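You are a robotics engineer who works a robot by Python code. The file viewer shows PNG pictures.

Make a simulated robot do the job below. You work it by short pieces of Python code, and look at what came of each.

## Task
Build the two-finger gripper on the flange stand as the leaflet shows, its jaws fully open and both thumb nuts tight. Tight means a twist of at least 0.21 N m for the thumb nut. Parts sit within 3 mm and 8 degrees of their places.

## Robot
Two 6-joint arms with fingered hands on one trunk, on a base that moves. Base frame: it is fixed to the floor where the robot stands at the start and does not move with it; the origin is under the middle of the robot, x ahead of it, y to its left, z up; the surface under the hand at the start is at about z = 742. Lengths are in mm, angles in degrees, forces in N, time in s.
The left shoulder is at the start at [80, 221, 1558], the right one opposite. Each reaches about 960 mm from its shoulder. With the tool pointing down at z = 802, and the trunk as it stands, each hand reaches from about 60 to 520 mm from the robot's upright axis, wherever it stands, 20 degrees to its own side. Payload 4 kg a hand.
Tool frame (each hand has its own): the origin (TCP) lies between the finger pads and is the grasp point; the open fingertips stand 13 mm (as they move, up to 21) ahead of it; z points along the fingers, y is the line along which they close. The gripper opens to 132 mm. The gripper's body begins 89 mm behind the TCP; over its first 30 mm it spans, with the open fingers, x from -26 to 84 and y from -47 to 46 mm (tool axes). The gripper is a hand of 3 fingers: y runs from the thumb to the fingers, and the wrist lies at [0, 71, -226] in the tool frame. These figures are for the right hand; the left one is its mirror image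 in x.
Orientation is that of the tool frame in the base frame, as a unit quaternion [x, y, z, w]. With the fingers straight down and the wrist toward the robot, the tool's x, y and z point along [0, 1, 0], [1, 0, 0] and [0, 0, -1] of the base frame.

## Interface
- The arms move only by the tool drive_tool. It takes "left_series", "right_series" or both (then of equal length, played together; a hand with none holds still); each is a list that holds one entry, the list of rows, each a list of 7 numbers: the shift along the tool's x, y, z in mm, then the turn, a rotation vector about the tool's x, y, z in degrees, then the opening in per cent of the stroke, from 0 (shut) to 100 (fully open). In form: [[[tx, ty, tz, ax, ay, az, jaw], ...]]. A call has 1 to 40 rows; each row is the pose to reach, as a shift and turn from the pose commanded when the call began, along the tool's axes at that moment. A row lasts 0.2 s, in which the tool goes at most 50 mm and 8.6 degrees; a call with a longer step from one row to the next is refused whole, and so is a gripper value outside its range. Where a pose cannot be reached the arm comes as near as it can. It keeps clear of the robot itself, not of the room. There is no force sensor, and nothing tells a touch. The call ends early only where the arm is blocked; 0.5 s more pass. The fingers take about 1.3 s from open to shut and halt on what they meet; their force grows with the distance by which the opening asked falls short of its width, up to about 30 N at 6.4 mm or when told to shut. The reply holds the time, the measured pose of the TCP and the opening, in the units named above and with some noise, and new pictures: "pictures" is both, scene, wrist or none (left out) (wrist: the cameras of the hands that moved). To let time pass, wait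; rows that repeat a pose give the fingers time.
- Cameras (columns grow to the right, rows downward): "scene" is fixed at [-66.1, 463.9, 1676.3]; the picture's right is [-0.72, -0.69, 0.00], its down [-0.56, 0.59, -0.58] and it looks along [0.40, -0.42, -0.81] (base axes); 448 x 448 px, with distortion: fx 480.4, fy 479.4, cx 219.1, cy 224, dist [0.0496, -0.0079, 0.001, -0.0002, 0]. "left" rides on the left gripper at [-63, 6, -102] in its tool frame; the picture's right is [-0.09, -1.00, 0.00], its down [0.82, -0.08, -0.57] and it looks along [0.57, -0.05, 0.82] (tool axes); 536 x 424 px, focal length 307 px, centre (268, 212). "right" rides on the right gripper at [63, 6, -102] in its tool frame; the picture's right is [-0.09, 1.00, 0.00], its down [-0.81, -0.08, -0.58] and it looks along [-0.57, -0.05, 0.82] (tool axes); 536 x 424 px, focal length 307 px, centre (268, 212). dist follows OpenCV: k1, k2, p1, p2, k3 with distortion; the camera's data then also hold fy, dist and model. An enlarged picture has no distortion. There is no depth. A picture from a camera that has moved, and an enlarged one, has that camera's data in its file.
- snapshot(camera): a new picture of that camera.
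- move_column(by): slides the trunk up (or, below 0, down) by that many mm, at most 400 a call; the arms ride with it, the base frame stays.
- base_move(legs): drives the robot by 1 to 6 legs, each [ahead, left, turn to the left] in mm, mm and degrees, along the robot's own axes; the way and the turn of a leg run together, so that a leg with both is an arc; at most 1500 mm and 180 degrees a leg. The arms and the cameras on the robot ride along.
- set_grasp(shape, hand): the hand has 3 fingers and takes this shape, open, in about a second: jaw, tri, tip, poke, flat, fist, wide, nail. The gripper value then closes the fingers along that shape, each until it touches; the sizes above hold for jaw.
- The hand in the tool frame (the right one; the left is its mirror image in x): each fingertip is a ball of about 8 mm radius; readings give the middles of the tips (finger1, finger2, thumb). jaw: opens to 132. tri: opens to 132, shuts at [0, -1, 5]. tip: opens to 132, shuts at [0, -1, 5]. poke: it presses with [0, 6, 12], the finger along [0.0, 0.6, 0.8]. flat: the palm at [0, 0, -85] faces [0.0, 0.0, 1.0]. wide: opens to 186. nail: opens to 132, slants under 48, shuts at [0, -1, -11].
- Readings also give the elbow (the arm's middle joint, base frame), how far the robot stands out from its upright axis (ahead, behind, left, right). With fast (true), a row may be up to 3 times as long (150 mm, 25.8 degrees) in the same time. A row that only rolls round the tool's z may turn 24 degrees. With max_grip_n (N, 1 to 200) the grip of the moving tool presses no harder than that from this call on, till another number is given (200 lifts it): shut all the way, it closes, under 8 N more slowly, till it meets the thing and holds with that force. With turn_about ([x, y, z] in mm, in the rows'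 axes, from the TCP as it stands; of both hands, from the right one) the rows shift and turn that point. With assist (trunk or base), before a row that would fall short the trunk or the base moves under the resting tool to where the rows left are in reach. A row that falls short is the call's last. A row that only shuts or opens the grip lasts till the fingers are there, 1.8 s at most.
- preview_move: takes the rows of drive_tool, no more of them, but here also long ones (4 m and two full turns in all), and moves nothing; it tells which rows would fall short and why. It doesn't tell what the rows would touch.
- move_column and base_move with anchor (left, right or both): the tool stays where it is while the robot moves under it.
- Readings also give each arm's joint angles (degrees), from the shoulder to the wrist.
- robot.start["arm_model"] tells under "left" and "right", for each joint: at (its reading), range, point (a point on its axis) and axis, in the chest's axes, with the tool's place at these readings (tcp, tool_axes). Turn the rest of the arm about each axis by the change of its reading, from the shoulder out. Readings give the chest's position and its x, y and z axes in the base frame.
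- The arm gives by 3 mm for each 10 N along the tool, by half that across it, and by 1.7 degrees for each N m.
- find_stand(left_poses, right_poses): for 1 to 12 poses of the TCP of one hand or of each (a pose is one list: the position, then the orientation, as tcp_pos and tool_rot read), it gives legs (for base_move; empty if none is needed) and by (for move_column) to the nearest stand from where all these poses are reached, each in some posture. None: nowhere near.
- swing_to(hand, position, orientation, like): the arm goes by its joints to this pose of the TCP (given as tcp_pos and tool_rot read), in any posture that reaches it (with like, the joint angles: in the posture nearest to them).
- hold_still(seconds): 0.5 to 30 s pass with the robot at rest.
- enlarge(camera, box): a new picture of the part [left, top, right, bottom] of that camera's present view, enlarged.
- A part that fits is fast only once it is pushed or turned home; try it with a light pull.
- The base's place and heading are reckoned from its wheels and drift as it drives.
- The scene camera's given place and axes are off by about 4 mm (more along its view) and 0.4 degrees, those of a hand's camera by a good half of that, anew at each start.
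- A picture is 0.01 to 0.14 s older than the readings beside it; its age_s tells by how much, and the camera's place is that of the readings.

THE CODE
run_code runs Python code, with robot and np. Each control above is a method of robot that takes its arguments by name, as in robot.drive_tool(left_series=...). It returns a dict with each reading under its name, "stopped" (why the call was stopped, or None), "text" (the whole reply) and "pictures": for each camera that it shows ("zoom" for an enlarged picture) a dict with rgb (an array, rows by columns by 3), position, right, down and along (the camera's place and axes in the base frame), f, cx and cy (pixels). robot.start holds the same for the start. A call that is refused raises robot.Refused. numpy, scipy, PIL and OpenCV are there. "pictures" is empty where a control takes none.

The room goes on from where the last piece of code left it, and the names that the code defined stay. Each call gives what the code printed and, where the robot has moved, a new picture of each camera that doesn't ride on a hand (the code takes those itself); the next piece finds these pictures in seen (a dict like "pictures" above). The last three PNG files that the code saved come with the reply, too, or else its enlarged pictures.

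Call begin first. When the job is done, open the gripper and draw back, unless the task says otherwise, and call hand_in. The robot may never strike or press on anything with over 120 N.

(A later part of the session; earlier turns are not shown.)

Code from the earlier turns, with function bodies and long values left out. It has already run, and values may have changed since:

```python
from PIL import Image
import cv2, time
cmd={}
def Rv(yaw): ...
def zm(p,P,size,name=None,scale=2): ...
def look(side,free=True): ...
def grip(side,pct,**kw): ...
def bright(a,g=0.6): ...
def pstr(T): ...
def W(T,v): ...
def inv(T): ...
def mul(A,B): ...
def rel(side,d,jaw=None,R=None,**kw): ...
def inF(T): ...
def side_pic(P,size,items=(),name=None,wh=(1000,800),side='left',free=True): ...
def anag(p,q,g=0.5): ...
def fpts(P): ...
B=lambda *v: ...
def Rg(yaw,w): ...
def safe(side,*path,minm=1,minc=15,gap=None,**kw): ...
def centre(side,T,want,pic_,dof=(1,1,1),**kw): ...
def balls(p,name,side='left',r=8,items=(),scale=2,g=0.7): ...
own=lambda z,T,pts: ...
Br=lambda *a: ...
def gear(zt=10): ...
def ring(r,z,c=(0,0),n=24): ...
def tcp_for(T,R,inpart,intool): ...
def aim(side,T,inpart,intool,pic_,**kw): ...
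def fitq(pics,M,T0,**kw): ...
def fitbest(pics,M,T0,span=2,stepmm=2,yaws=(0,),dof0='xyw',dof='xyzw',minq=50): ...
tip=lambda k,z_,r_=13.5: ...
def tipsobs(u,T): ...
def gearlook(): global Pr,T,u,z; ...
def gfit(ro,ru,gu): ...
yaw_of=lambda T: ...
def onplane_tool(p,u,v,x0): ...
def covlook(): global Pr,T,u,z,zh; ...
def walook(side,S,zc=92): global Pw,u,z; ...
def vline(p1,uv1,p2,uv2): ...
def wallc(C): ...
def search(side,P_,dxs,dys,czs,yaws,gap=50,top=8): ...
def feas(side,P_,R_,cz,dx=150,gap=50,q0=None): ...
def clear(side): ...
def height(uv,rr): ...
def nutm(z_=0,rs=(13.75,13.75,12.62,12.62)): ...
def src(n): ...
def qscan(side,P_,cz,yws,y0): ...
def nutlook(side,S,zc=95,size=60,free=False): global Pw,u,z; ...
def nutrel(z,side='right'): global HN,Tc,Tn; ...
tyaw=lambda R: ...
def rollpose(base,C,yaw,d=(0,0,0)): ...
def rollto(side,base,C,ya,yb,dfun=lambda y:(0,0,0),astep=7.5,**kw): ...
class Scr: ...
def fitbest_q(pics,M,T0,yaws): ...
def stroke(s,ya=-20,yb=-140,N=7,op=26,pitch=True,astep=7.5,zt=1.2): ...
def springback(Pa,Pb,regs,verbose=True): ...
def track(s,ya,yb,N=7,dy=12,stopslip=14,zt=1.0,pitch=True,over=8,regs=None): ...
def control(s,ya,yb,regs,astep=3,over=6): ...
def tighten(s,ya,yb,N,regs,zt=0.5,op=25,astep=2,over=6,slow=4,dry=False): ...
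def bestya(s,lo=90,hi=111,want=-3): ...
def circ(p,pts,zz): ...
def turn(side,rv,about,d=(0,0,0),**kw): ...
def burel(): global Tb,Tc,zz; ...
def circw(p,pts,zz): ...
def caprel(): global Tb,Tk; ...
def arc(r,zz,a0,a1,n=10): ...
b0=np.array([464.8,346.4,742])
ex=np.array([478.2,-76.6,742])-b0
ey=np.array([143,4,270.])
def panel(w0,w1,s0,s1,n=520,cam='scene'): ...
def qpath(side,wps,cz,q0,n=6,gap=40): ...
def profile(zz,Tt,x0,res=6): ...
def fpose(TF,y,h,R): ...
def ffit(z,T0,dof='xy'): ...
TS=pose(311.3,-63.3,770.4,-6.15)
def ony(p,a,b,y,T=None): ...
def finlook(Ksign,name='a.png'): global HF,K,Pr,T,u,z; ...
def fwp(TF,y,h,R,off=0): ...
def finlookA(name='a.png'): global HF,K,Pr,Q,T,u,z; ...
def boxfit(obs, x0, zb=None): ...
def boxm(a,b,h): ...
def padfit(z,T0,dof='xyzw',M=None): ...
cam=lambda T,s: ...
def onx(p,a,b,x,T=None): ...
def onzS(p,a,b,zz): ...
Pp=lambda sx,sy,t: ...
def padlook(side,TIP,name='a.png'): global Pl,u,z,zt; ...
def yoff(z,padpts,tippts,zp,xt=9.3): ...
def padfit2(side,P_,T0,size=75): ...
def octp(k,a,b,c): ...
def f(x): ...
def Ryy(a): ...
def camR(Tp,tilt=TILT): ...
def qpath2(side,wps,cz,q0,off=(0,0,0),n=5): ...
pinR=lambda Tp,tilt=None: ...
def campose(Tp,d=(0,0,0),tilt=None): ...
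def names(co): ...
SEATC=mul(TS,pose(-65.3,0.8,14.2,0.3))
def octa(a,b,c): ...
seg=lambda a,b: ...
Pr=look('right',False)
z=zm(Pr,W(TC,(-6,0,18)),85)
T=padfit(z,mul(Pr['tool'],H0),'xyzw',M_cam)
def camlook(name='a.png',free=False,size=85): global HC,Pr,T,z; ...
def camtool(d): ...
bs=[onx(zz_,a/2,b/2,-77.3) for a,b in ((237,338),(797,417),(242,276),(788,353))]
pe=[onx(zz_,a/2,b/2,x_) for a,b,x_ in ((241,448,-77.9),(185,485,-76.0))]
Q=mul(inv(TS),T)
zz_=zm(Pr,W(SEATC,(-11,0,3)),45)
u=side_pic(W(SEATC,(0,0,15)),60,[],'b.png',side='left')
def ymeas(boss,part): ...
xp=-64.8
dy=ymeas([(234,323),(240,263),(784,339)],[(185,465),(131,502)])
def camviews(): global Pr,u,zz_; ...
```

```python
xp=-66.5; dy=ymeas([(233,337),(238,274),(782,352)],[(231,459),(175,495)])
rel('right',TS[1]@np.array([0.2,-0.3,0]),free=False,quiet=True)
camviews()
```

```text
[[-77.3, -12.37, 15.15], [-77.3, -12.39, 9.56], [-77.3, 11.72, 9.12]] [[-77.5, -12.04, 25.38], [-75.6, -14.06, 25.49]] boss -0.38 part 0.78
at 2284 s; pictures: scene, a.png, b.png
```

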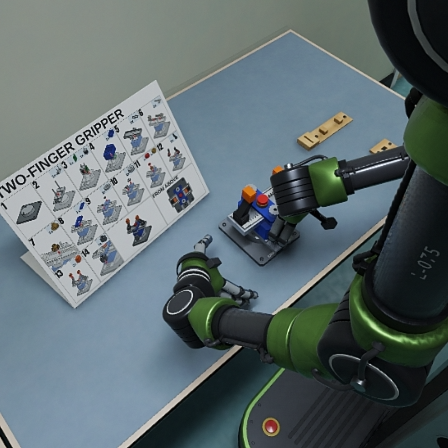

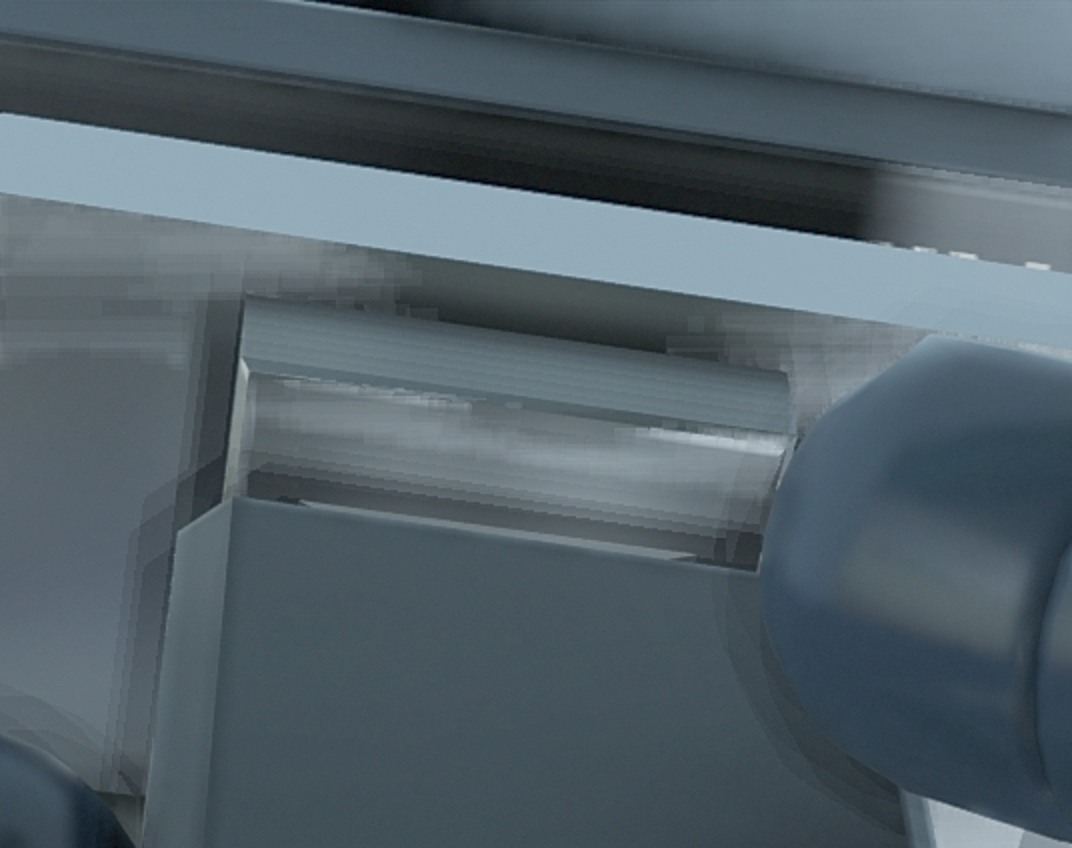

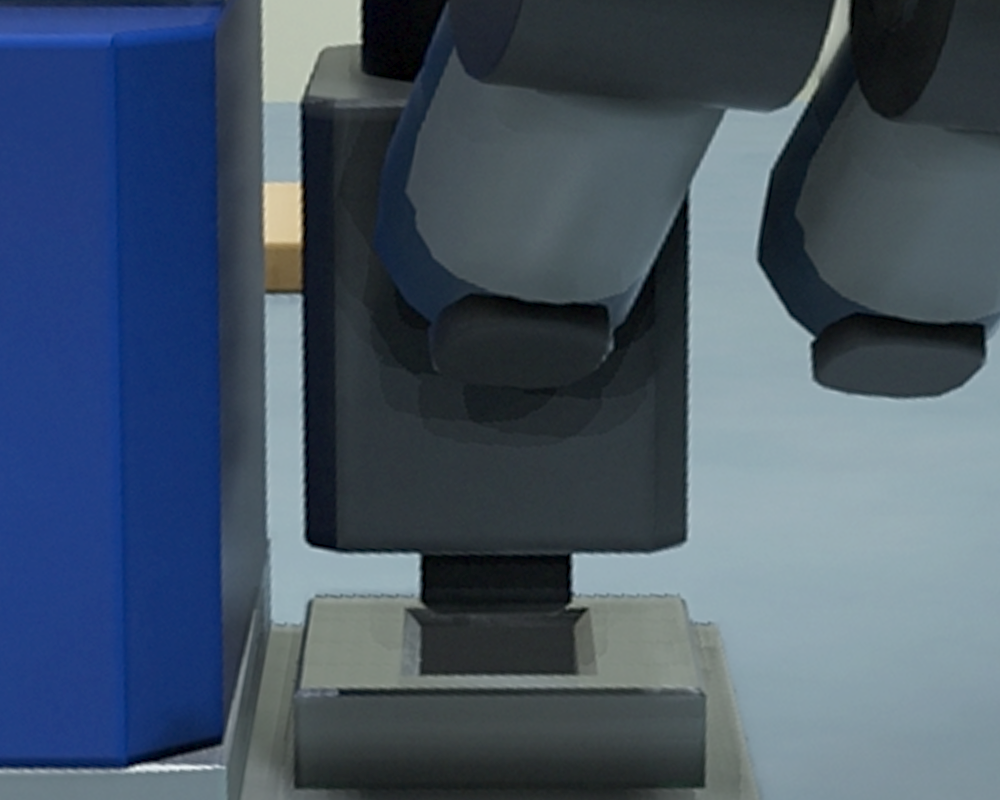

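```python
xp=-65.6; dy=ymeas([(239,358),(245,295),(788,373)],[(233,496),(177,533)])
rel('right',TS[1]@np.array([0,-0.4,-2.4]),step=0.6,free=False,quiet=True)
camviews()
```

```text
[[-77.3, -11.8, 17.11], [-77.3, -11.78, 11.51], [-77.3, 12.1, 11.0]] [[-76.6, -11.54, 27.02], [-74.7, -13.54, 27.21]] boss 0.21 part 1.28
at 2286 s; pictures: scene, a.png, b.png
```

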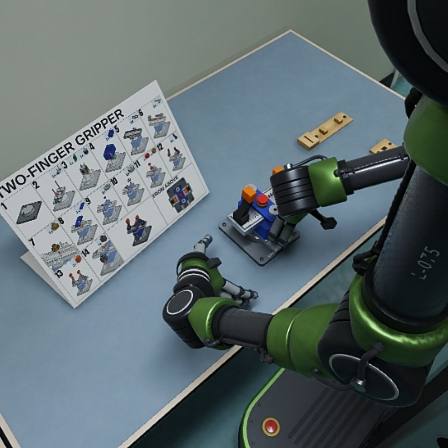

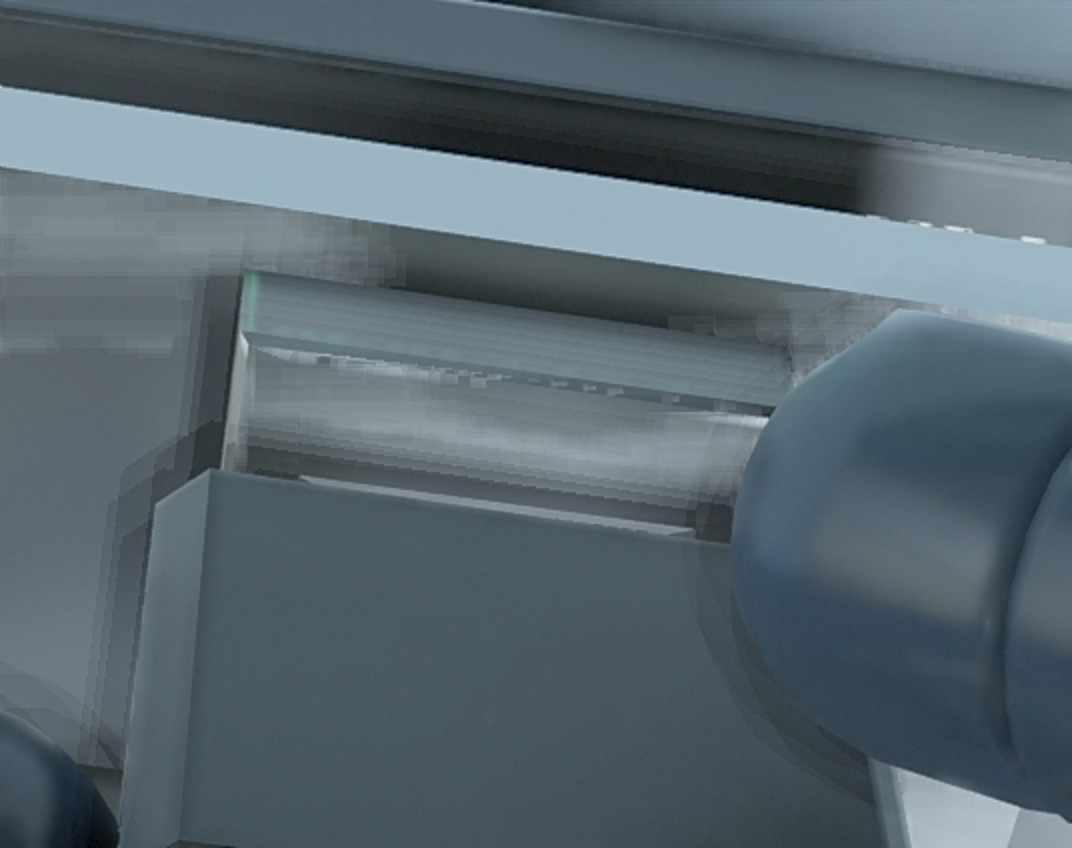

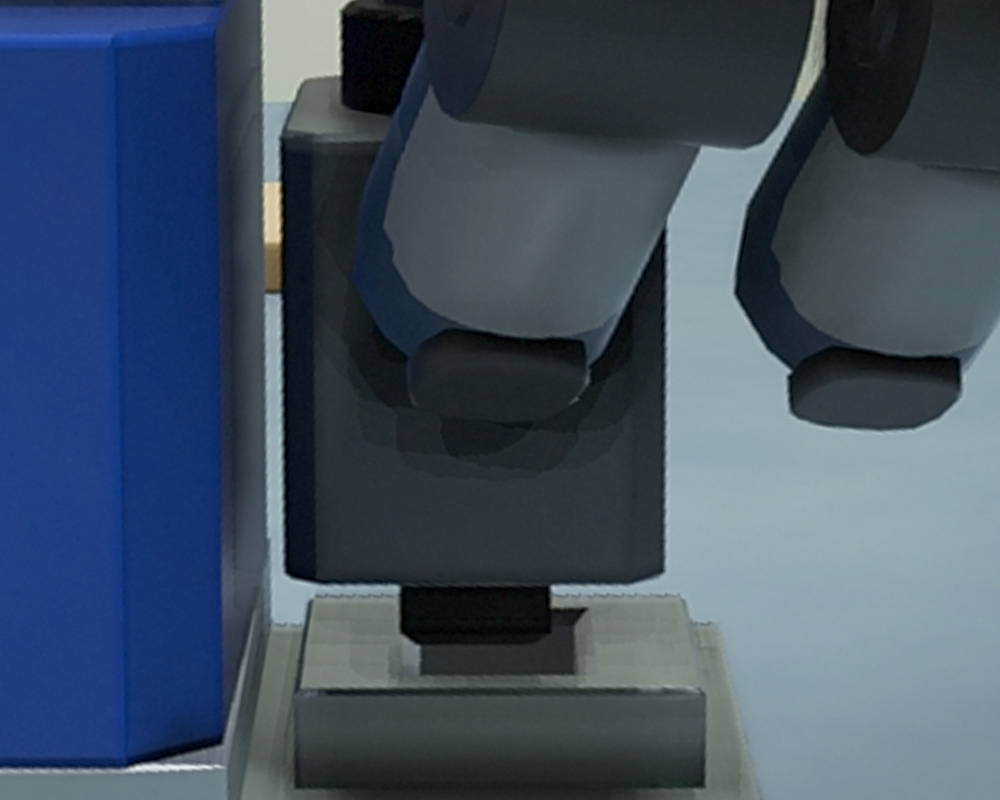

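```python
xp=-64.4; dy=ymeas([(240,332),(246,269),(789,347)],[(211,469),(156,505)])
rel('right',TS[1]@np.array([-0.7,0,-0.6]),step=0.5,free=False,quiet=True)
camviews()
```

```text
[[-77.3, -11.97, 14.98], [-77.3, -11.92, 9.31], [-77.3, 12.23, 8.77]] [[-75.4, -12.62, 23.13], [-73.5, -14.63, 23.3]] boss 0.05 part 0.2
at 2288 s; pictures: scene, a.png, b.png
```

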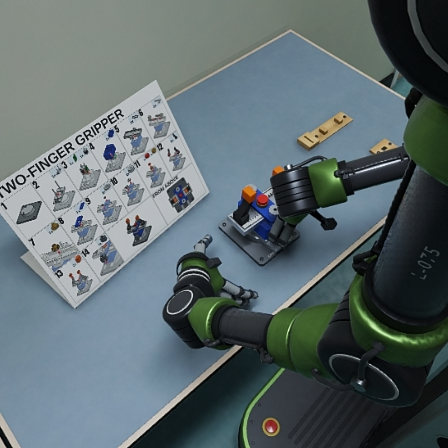

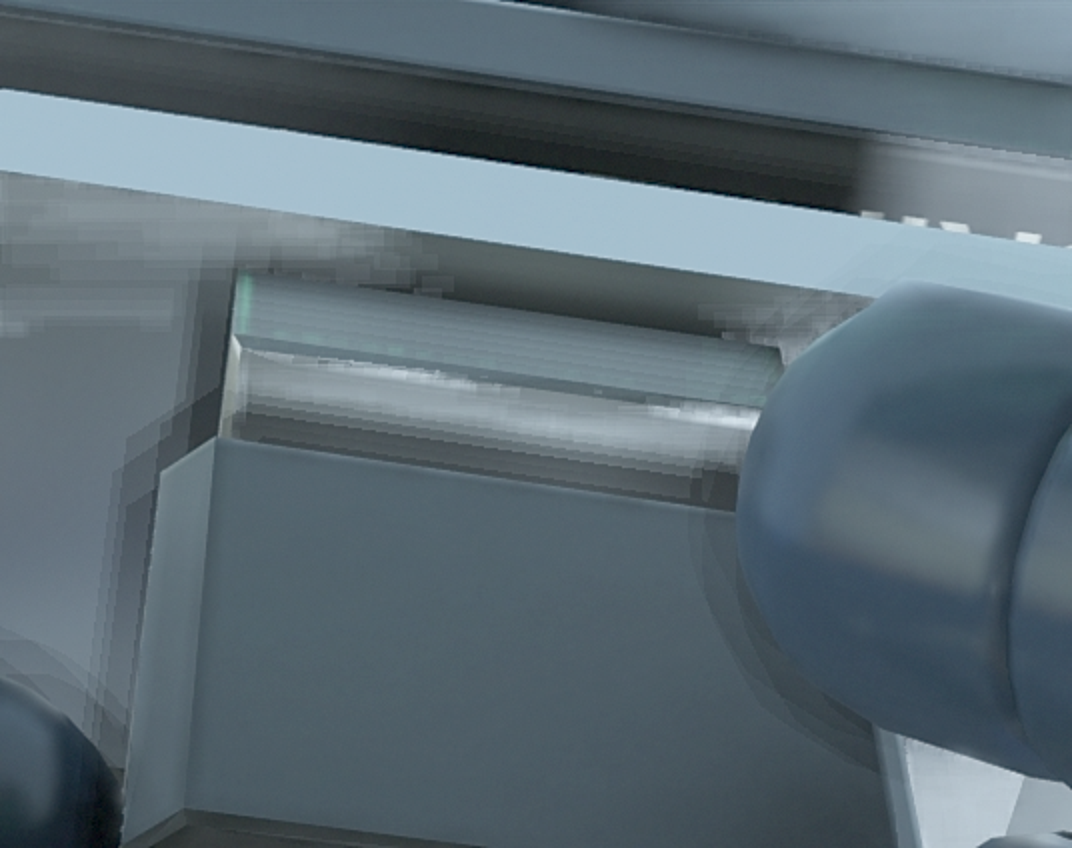

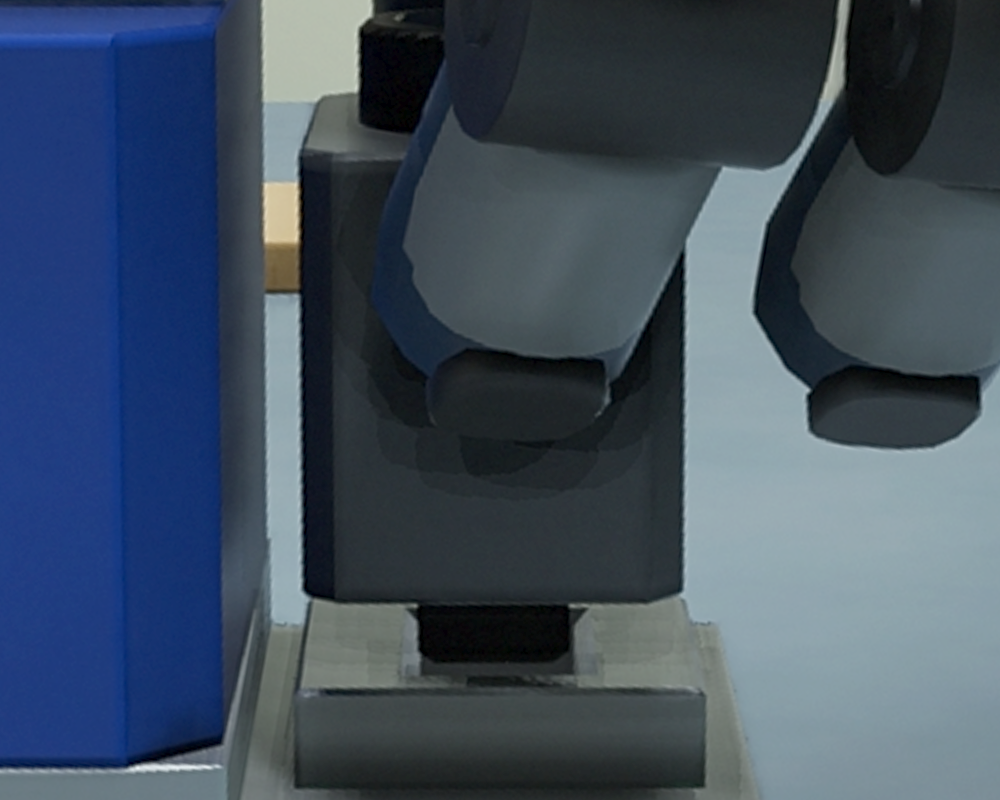

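```python
xp=-65.5; dy=ymeas([(233,334),(238,272),(780,348)],[(216,437),(161,473)])
rel('right',TS[1]@np.array([-0.15,-0.15,-3.5]),step=0.5,free=False)
camviews()
```

```text
[[-77.3, -12.35, 14.97], [-77.3, -12.36, 9.5], [-77.3, 11.66, 8.91]] [[-76.5, -12.65, 22.12], [-74.6, -14.67, 22.29]] boss -0.36 part 0.16
t=2289.6 right p=[237.6 -57.3 812.5] dev=[0.33 1.54 0.28] rdev=[-0.04 -0.02  0.16] gap=22.3 q=[-46, -4, 0, 71, -34, -88, -43] cz=1585.7
at 2291 s; pictures: scene, a.png, b.png
```

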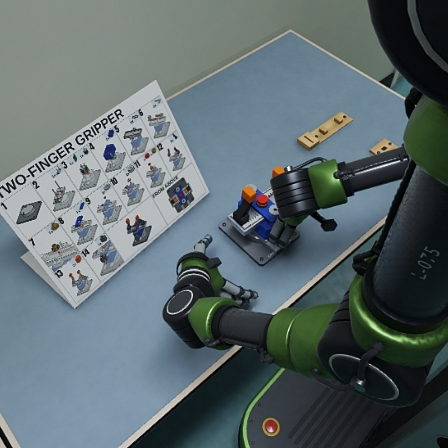

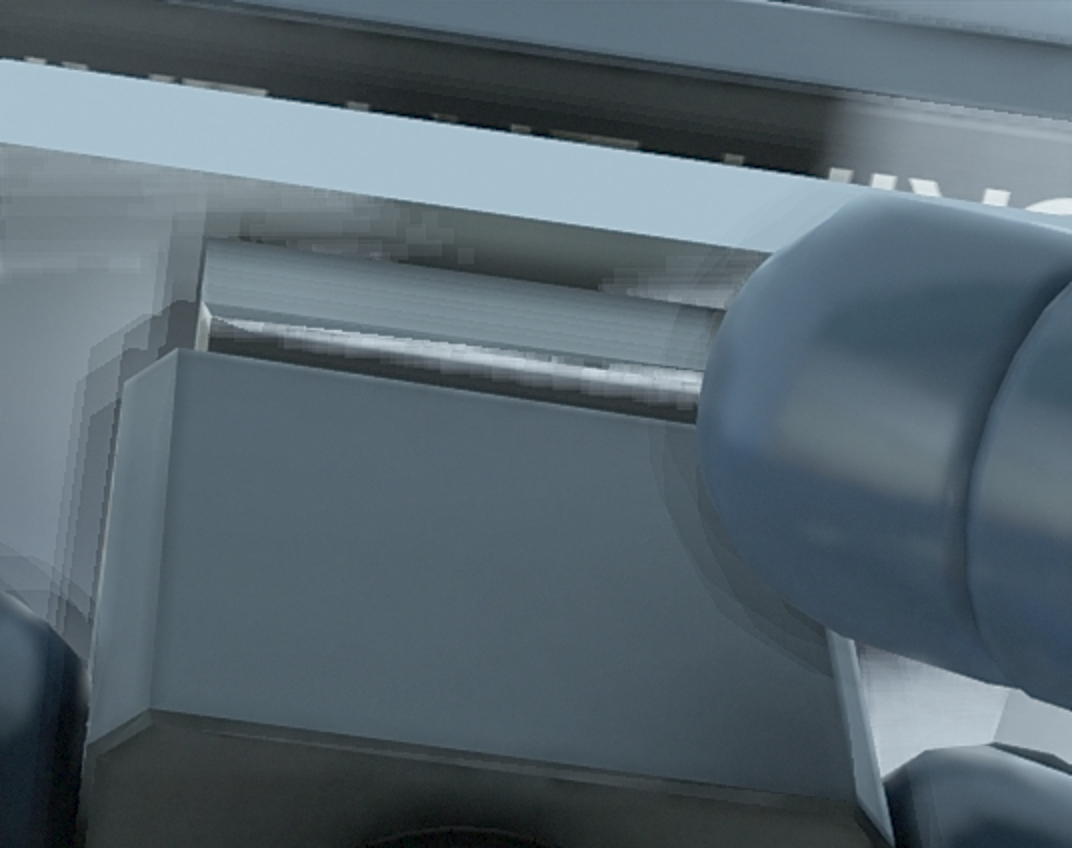

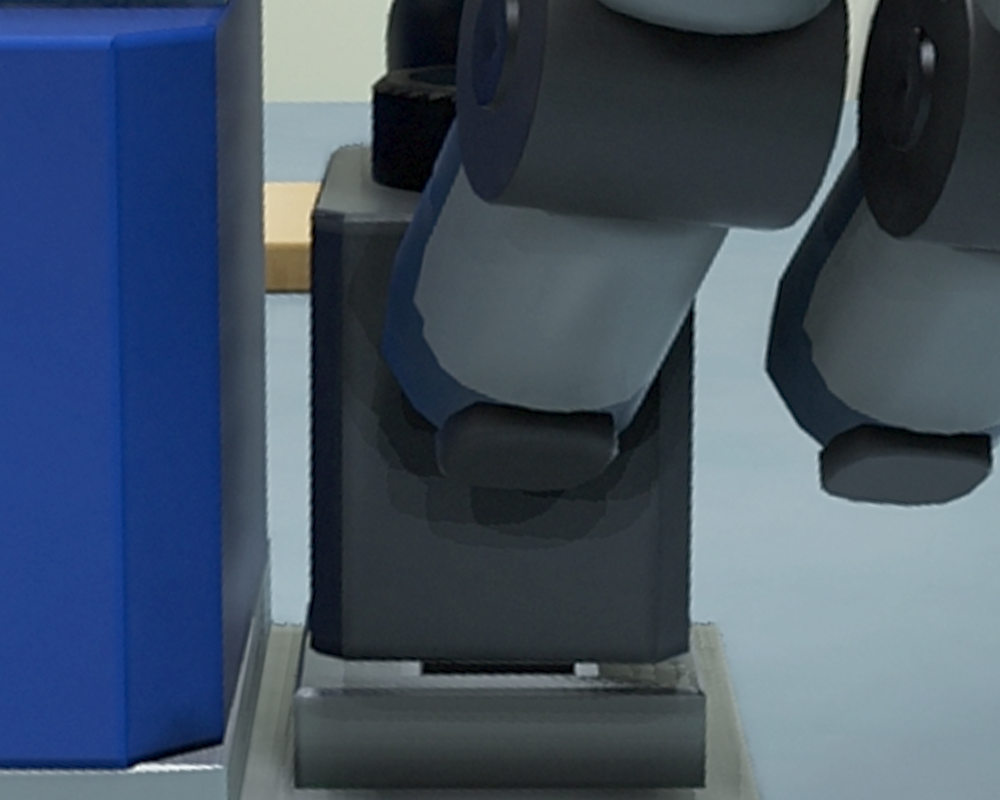

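```python
rel('right',TS[1]@np.array([0,0,-3.3]),step=0.5,free=False)
camviews()
```

```text
t=2292.2 right p=[236.7 -56.5 811.1] dev=[-0.57  2.34  2.18] rdev=[-0.04 -0.02  0.16] gap=22.4 q=[-46, -4, 0, 70, -35, -88, -42] cz=1585.7
at 2293 s; pictures: scene, a.png, b.png
```

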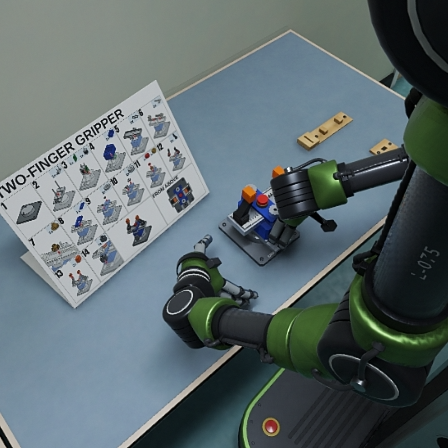

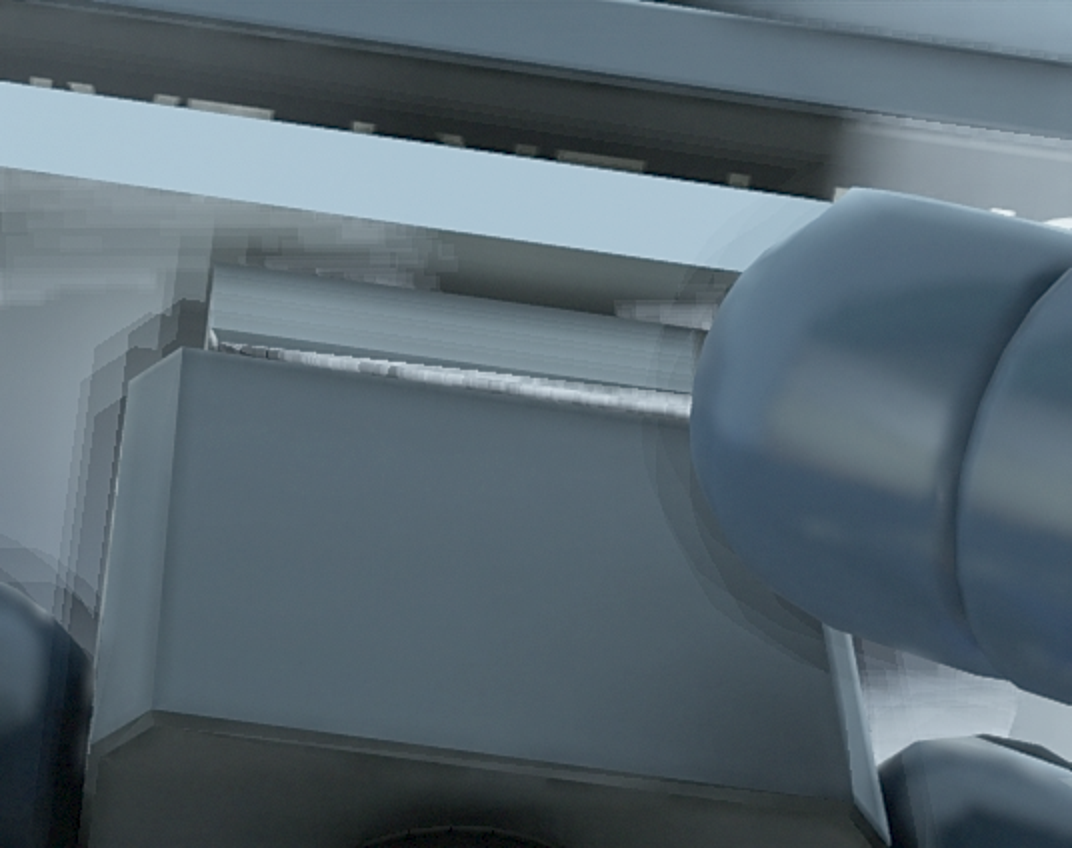

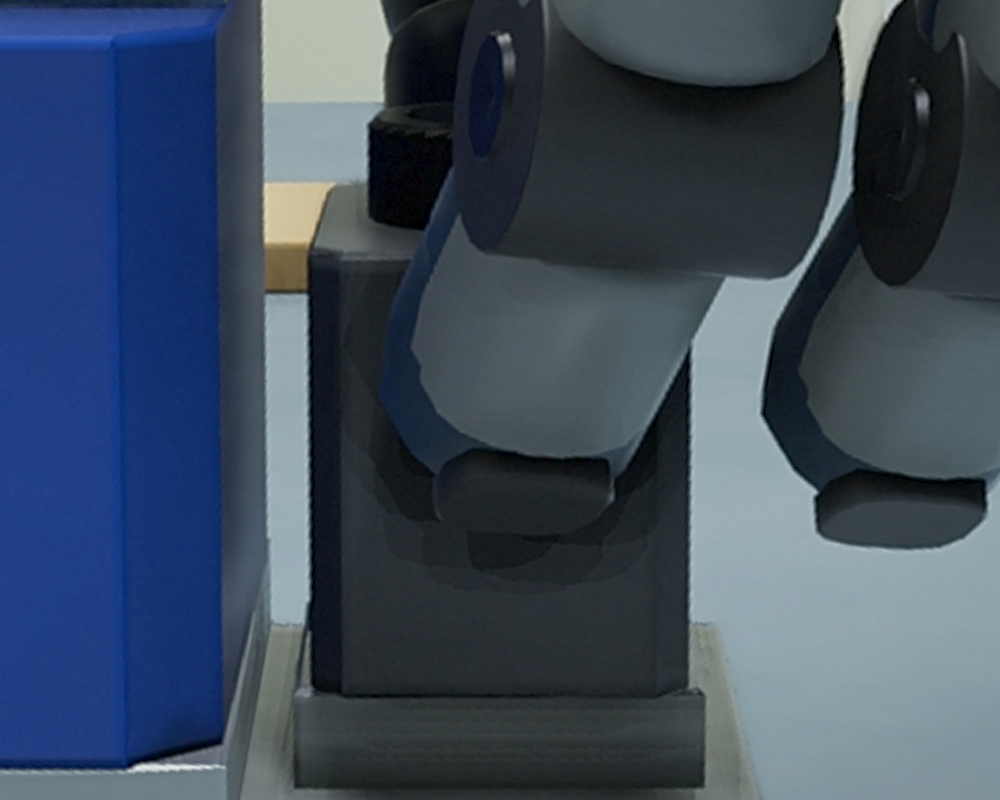

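```python
rel('right',(0,0,-1.5),step=0.5,free=False)
u=side_pic(W(SEATC,(0,0,15)),60,[],'c.png',side='left')
rel('right',(0,0,1.3),step=0.5,free=False,quiet=True)
grip('right',31)
camviews()
```

```text
t=2294.1 right p=[238.2 -56.8 808.3] dev=[0.93 2.04 0.88] rdev=[-0.04 -0.02  0.16] gap=22.4 q=[-46, -4, 0, 70, -35, -87, -42] cz=1585.7
 grip 31 gap 40.0 [[11.4, 27.8, 4.7], [-12.2, 29.5, 5.3], [0.4, -30.0, 4.1]]
at 2298 s; pictures: scene, c.png, a.png, b.png
```

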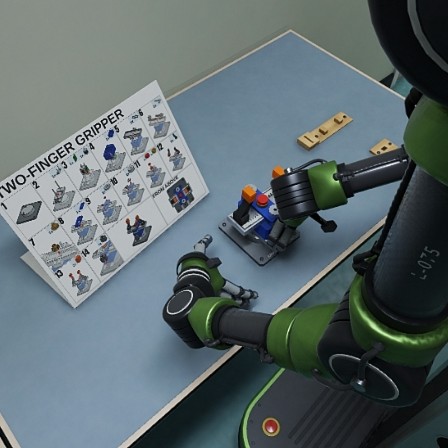

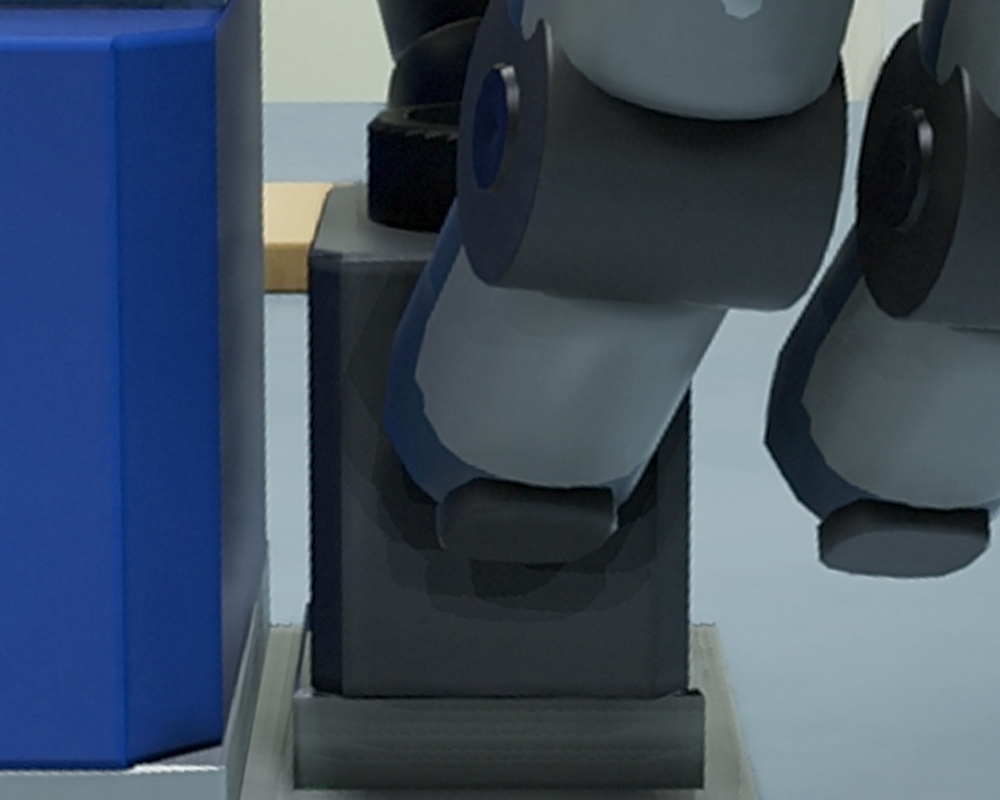

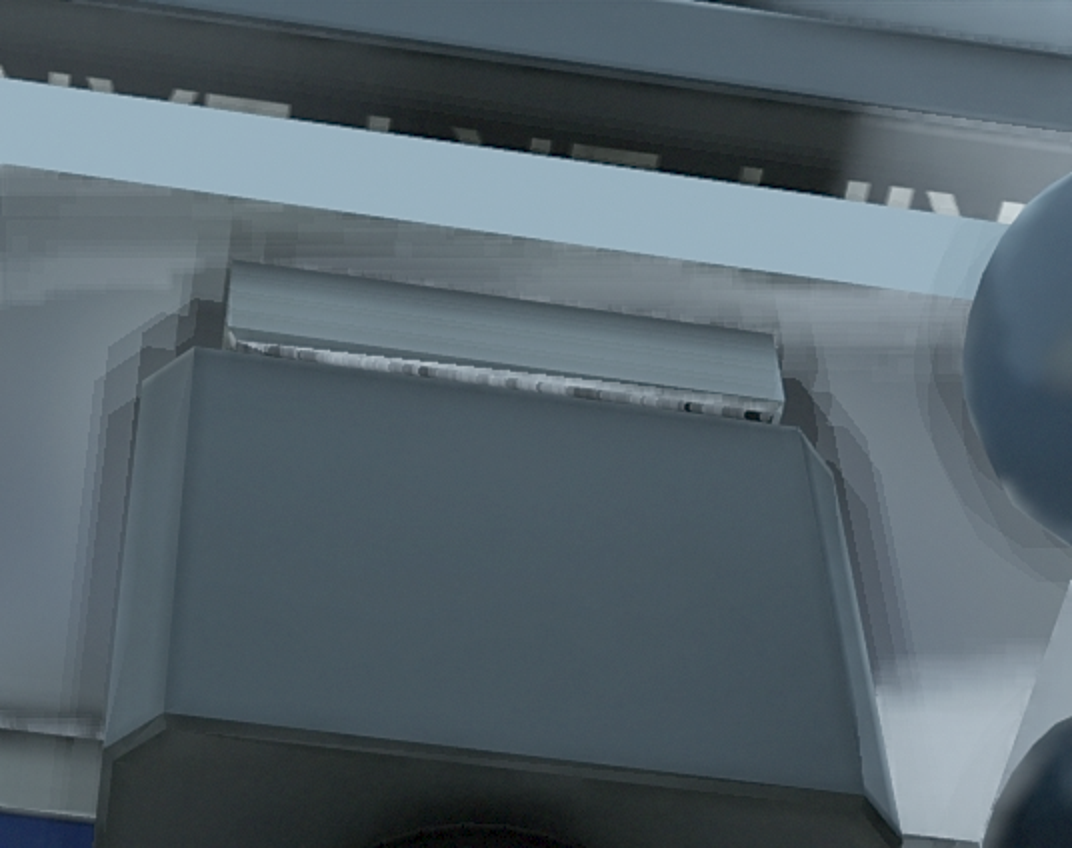

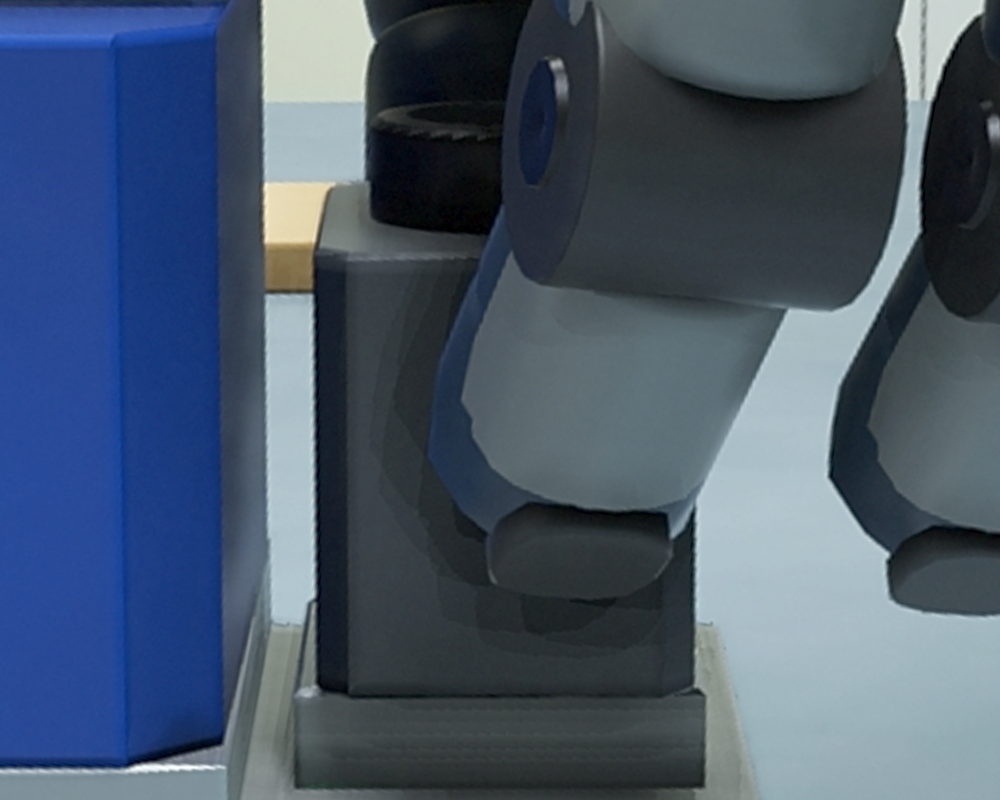

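```python
rel('right',TS[1]@np.array([-12,0,12]),step=3,free=False,quiet=True)
rel('right',TS[1]@np.array([-18,0,60]),step=8,free=False)
Pr=look('right'); z=zm(Pr,W(TS,(-10,0,75)),260); Image.fromarray(bright(z['rgb'],0.7)).resize((1072,848),Image.BICUBIC).save('a.png')
u=side_pic(W(TS,(-30,0,60)),170,[],'b.png',side='left')
```

```text
t=2301.5 right p=[208.4 -53.5 882. ] dev=[0.96 2.13 1.28] rdev=[-0.04 -0.02  0.16] gap=40.1 q=[-50, -11, 0, 90, -34, -101, -46] cz=1585.7
at 2303 s; pictures: scene, a.png, b.png
```

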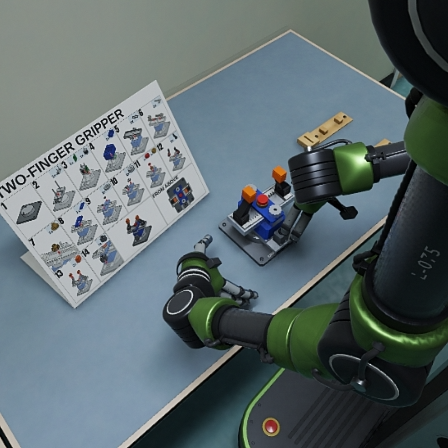

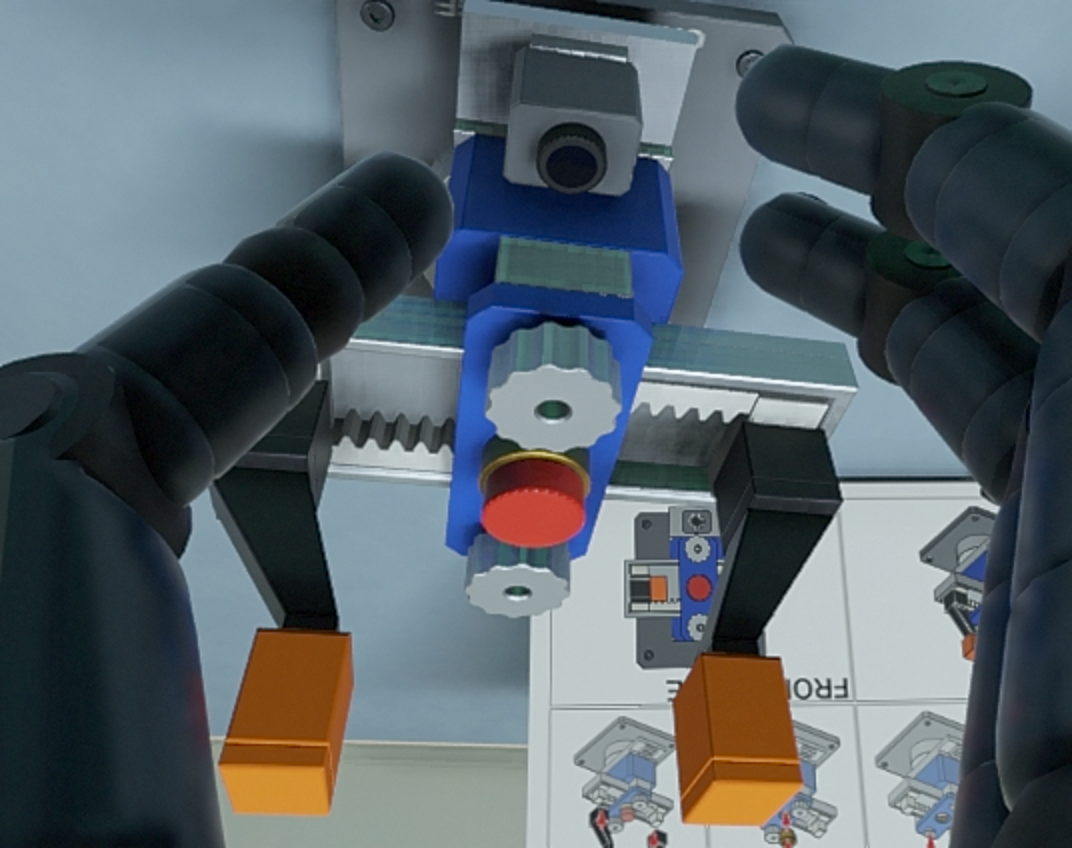

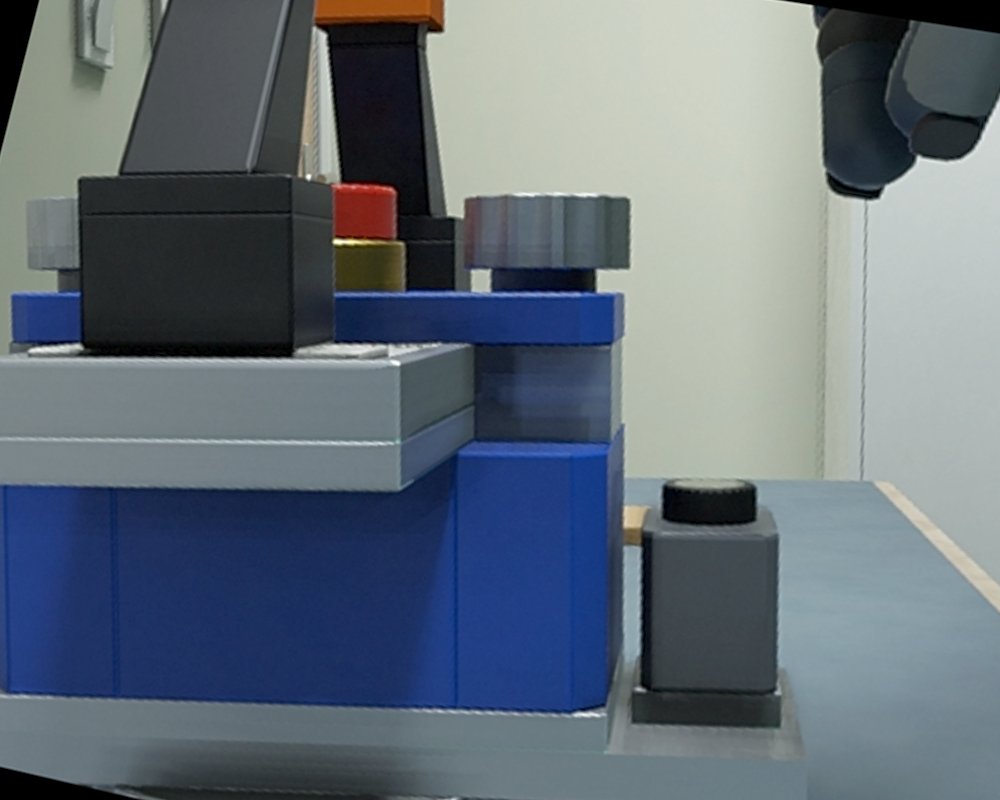

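```python
zA=zm(Pr,W(TS,(-19,66,71)),36); Image.fromarray(bright(zA['rgb'],0.9)).resize((1072,848),Image.BICUBIC).save('a.png')
safe('right',(cmd['right'][0]+TS[1]@np.array([25,-72,15]),Rv(90)),gap=42,step=15)
Pr2=look('right'); zB=zm(Pr2,W(TS,(-19,-66,71)),36); Image.fromarray(bright(zB['rgb'],0.9)).resize((1072,848),Image.BICUBIC).save('b.png')
Image.fromarray(Pr2['rgb']).save('c.png')
```

```text
t=2304.2 right p=[ 225.6 -128.   897.5] dev=[0.32 0.63 1.1 ] rdev=[0.11 0.23 0.11] gap=40.2 q=[-33, -12, 0, 94, -33, -104, -58] cz=1584.7
at 2305 s; pictures: scene, a.png, b.png, c.png
```

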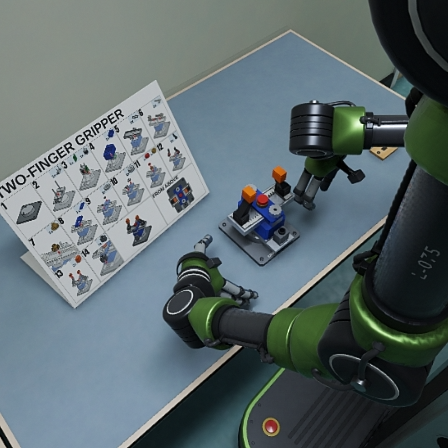

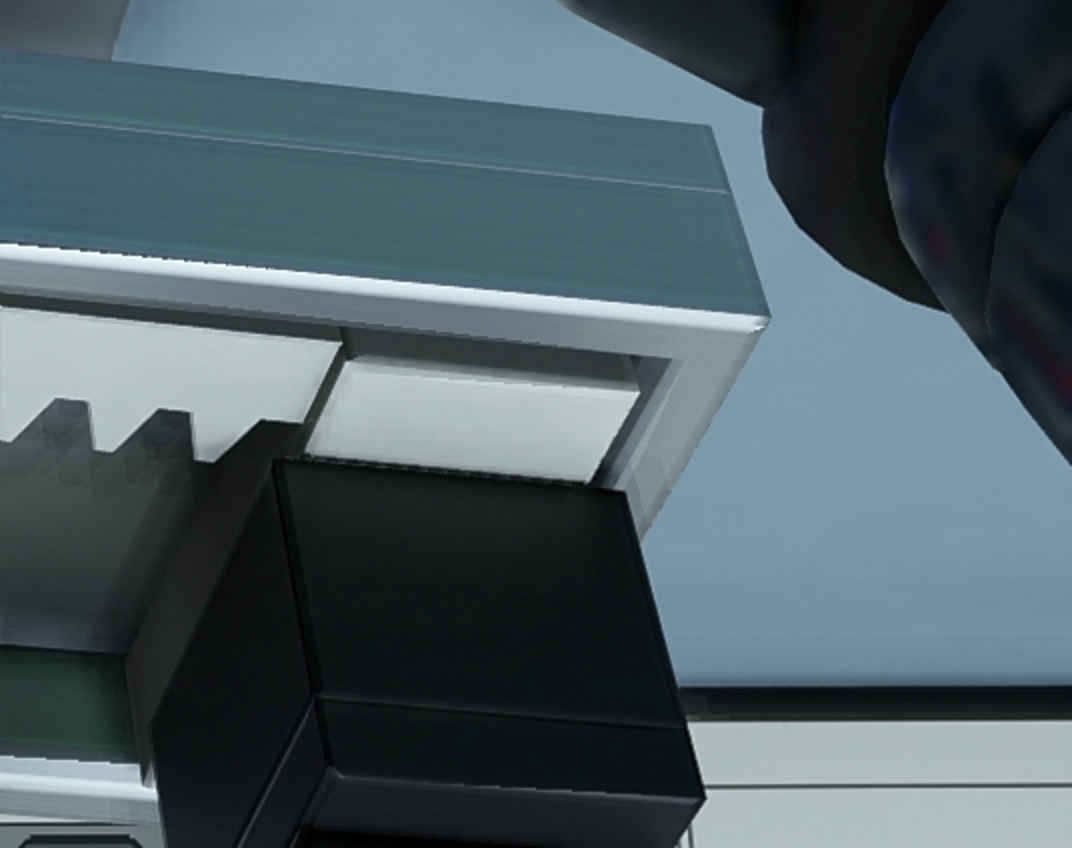

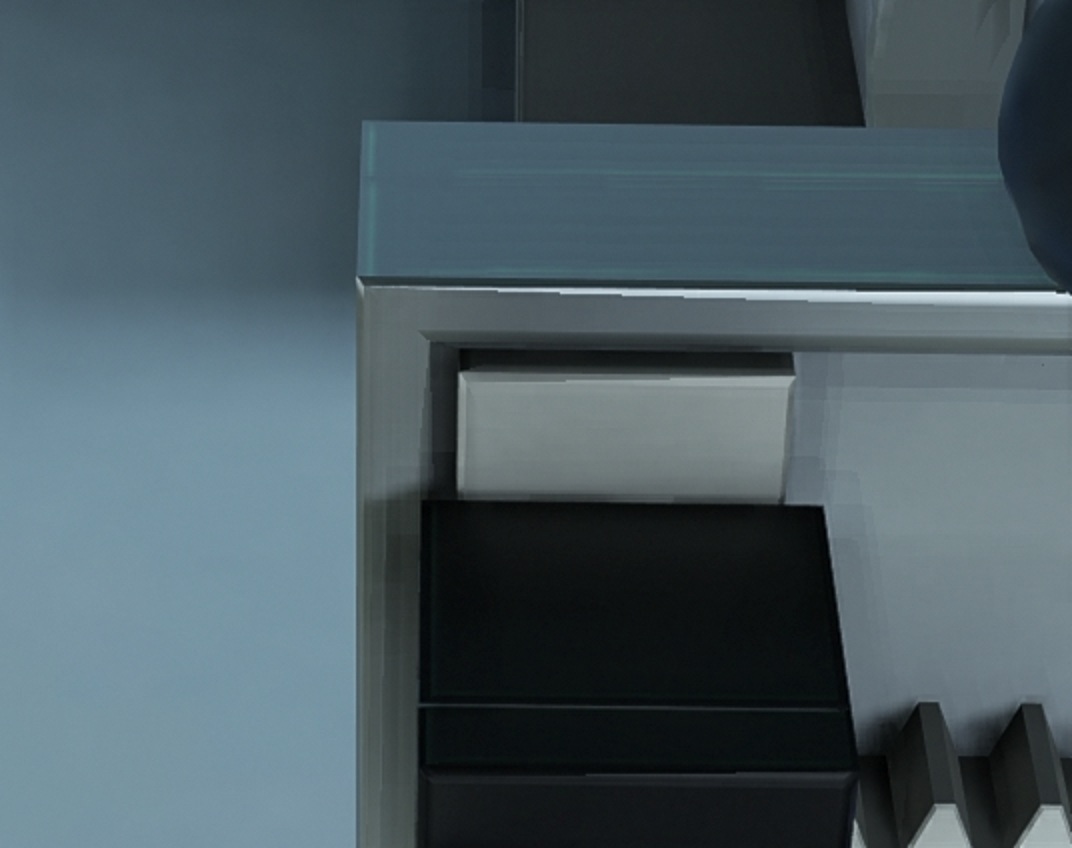

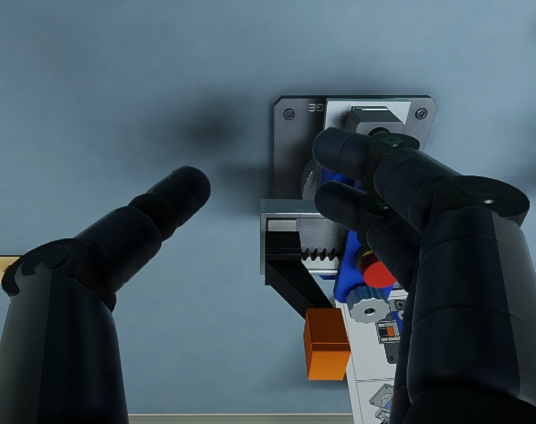

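```python
print('A head',onzS(zA,640/2,392/2,71.7),onzS(zA,347/2,360/2,71.7),'wall outer',onzS(zA,771/2,320/2,70.5),'inner',onzS(zA,684/2,360/2,71))
print('B head',onzS(zB,458/2,372/2,71.7),onzS(zB,795/2,376/2,71.7),'wall outer',onzS(zB,357/2,279/2,70.5),'inner',onzS(zB,430/2,342/2,71))
def panel2(p,w0,w1,s0,s1,n=900):
    c=b0+ex*(w0+w1)/2+ey*(s0+s1)/2; zz=zm(p,c,115)
    g=(np.arange(n)+.5)/n; P=b0+ex*(w0+(w1-w0)*g)[None,:,None]+ey*(s1-(s1-s0)*g)[:,None,None]
    c_=(P-zz['position'])@np.array([zz['right'],zz['down'],zz['along']]).T
    return cv2.remap(np.ascontiguousarray(zz['rgb']),(c_[...,0]/c_[...,2]*zz['f']+zz['cx']-.5).astype('f'),(c_[...,1]/c_[...,2]*zz['f']+zz['cy']-.5).astype('f'),cv2.INTER_CUBIC)
safe('right',((232,-215,900),Rv(90)),((330,-230,900),Rv(100)),gap=42,step=20)
Pr=look('right'); Image.fromarray(Pr['rgb']).save('b.png')
ims=panel(0.70,0.93,0.01,0.32,900); Image.fromarray(ims).save('a.png')
```

```text
A head [-23.59  70.51  71.7 ] [-23.88  52.65  71.7 ] wall outer [-29.54  76.55  70.5 ] inner [-25.94  72.49  71.  ]
B head [-23.17 -70.13  71.7 ] [-23.18 -52.18  71.7 ] wall outer [-28.29 -75.53  70.5 ] inner [-24.61 -71.64  71.  ]
t=2307.3 right p=[ 329.9 -231.9  899.2] dev=[-0.1 -1.9 -0.8] rdev=[0.11 0.01 0.1 ] gap=40.2 q=[-9, -5, 0, 88, -40, -84, -85] cz=1584.7
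at 2308 s; pictures: scene, b.png, a.png
```

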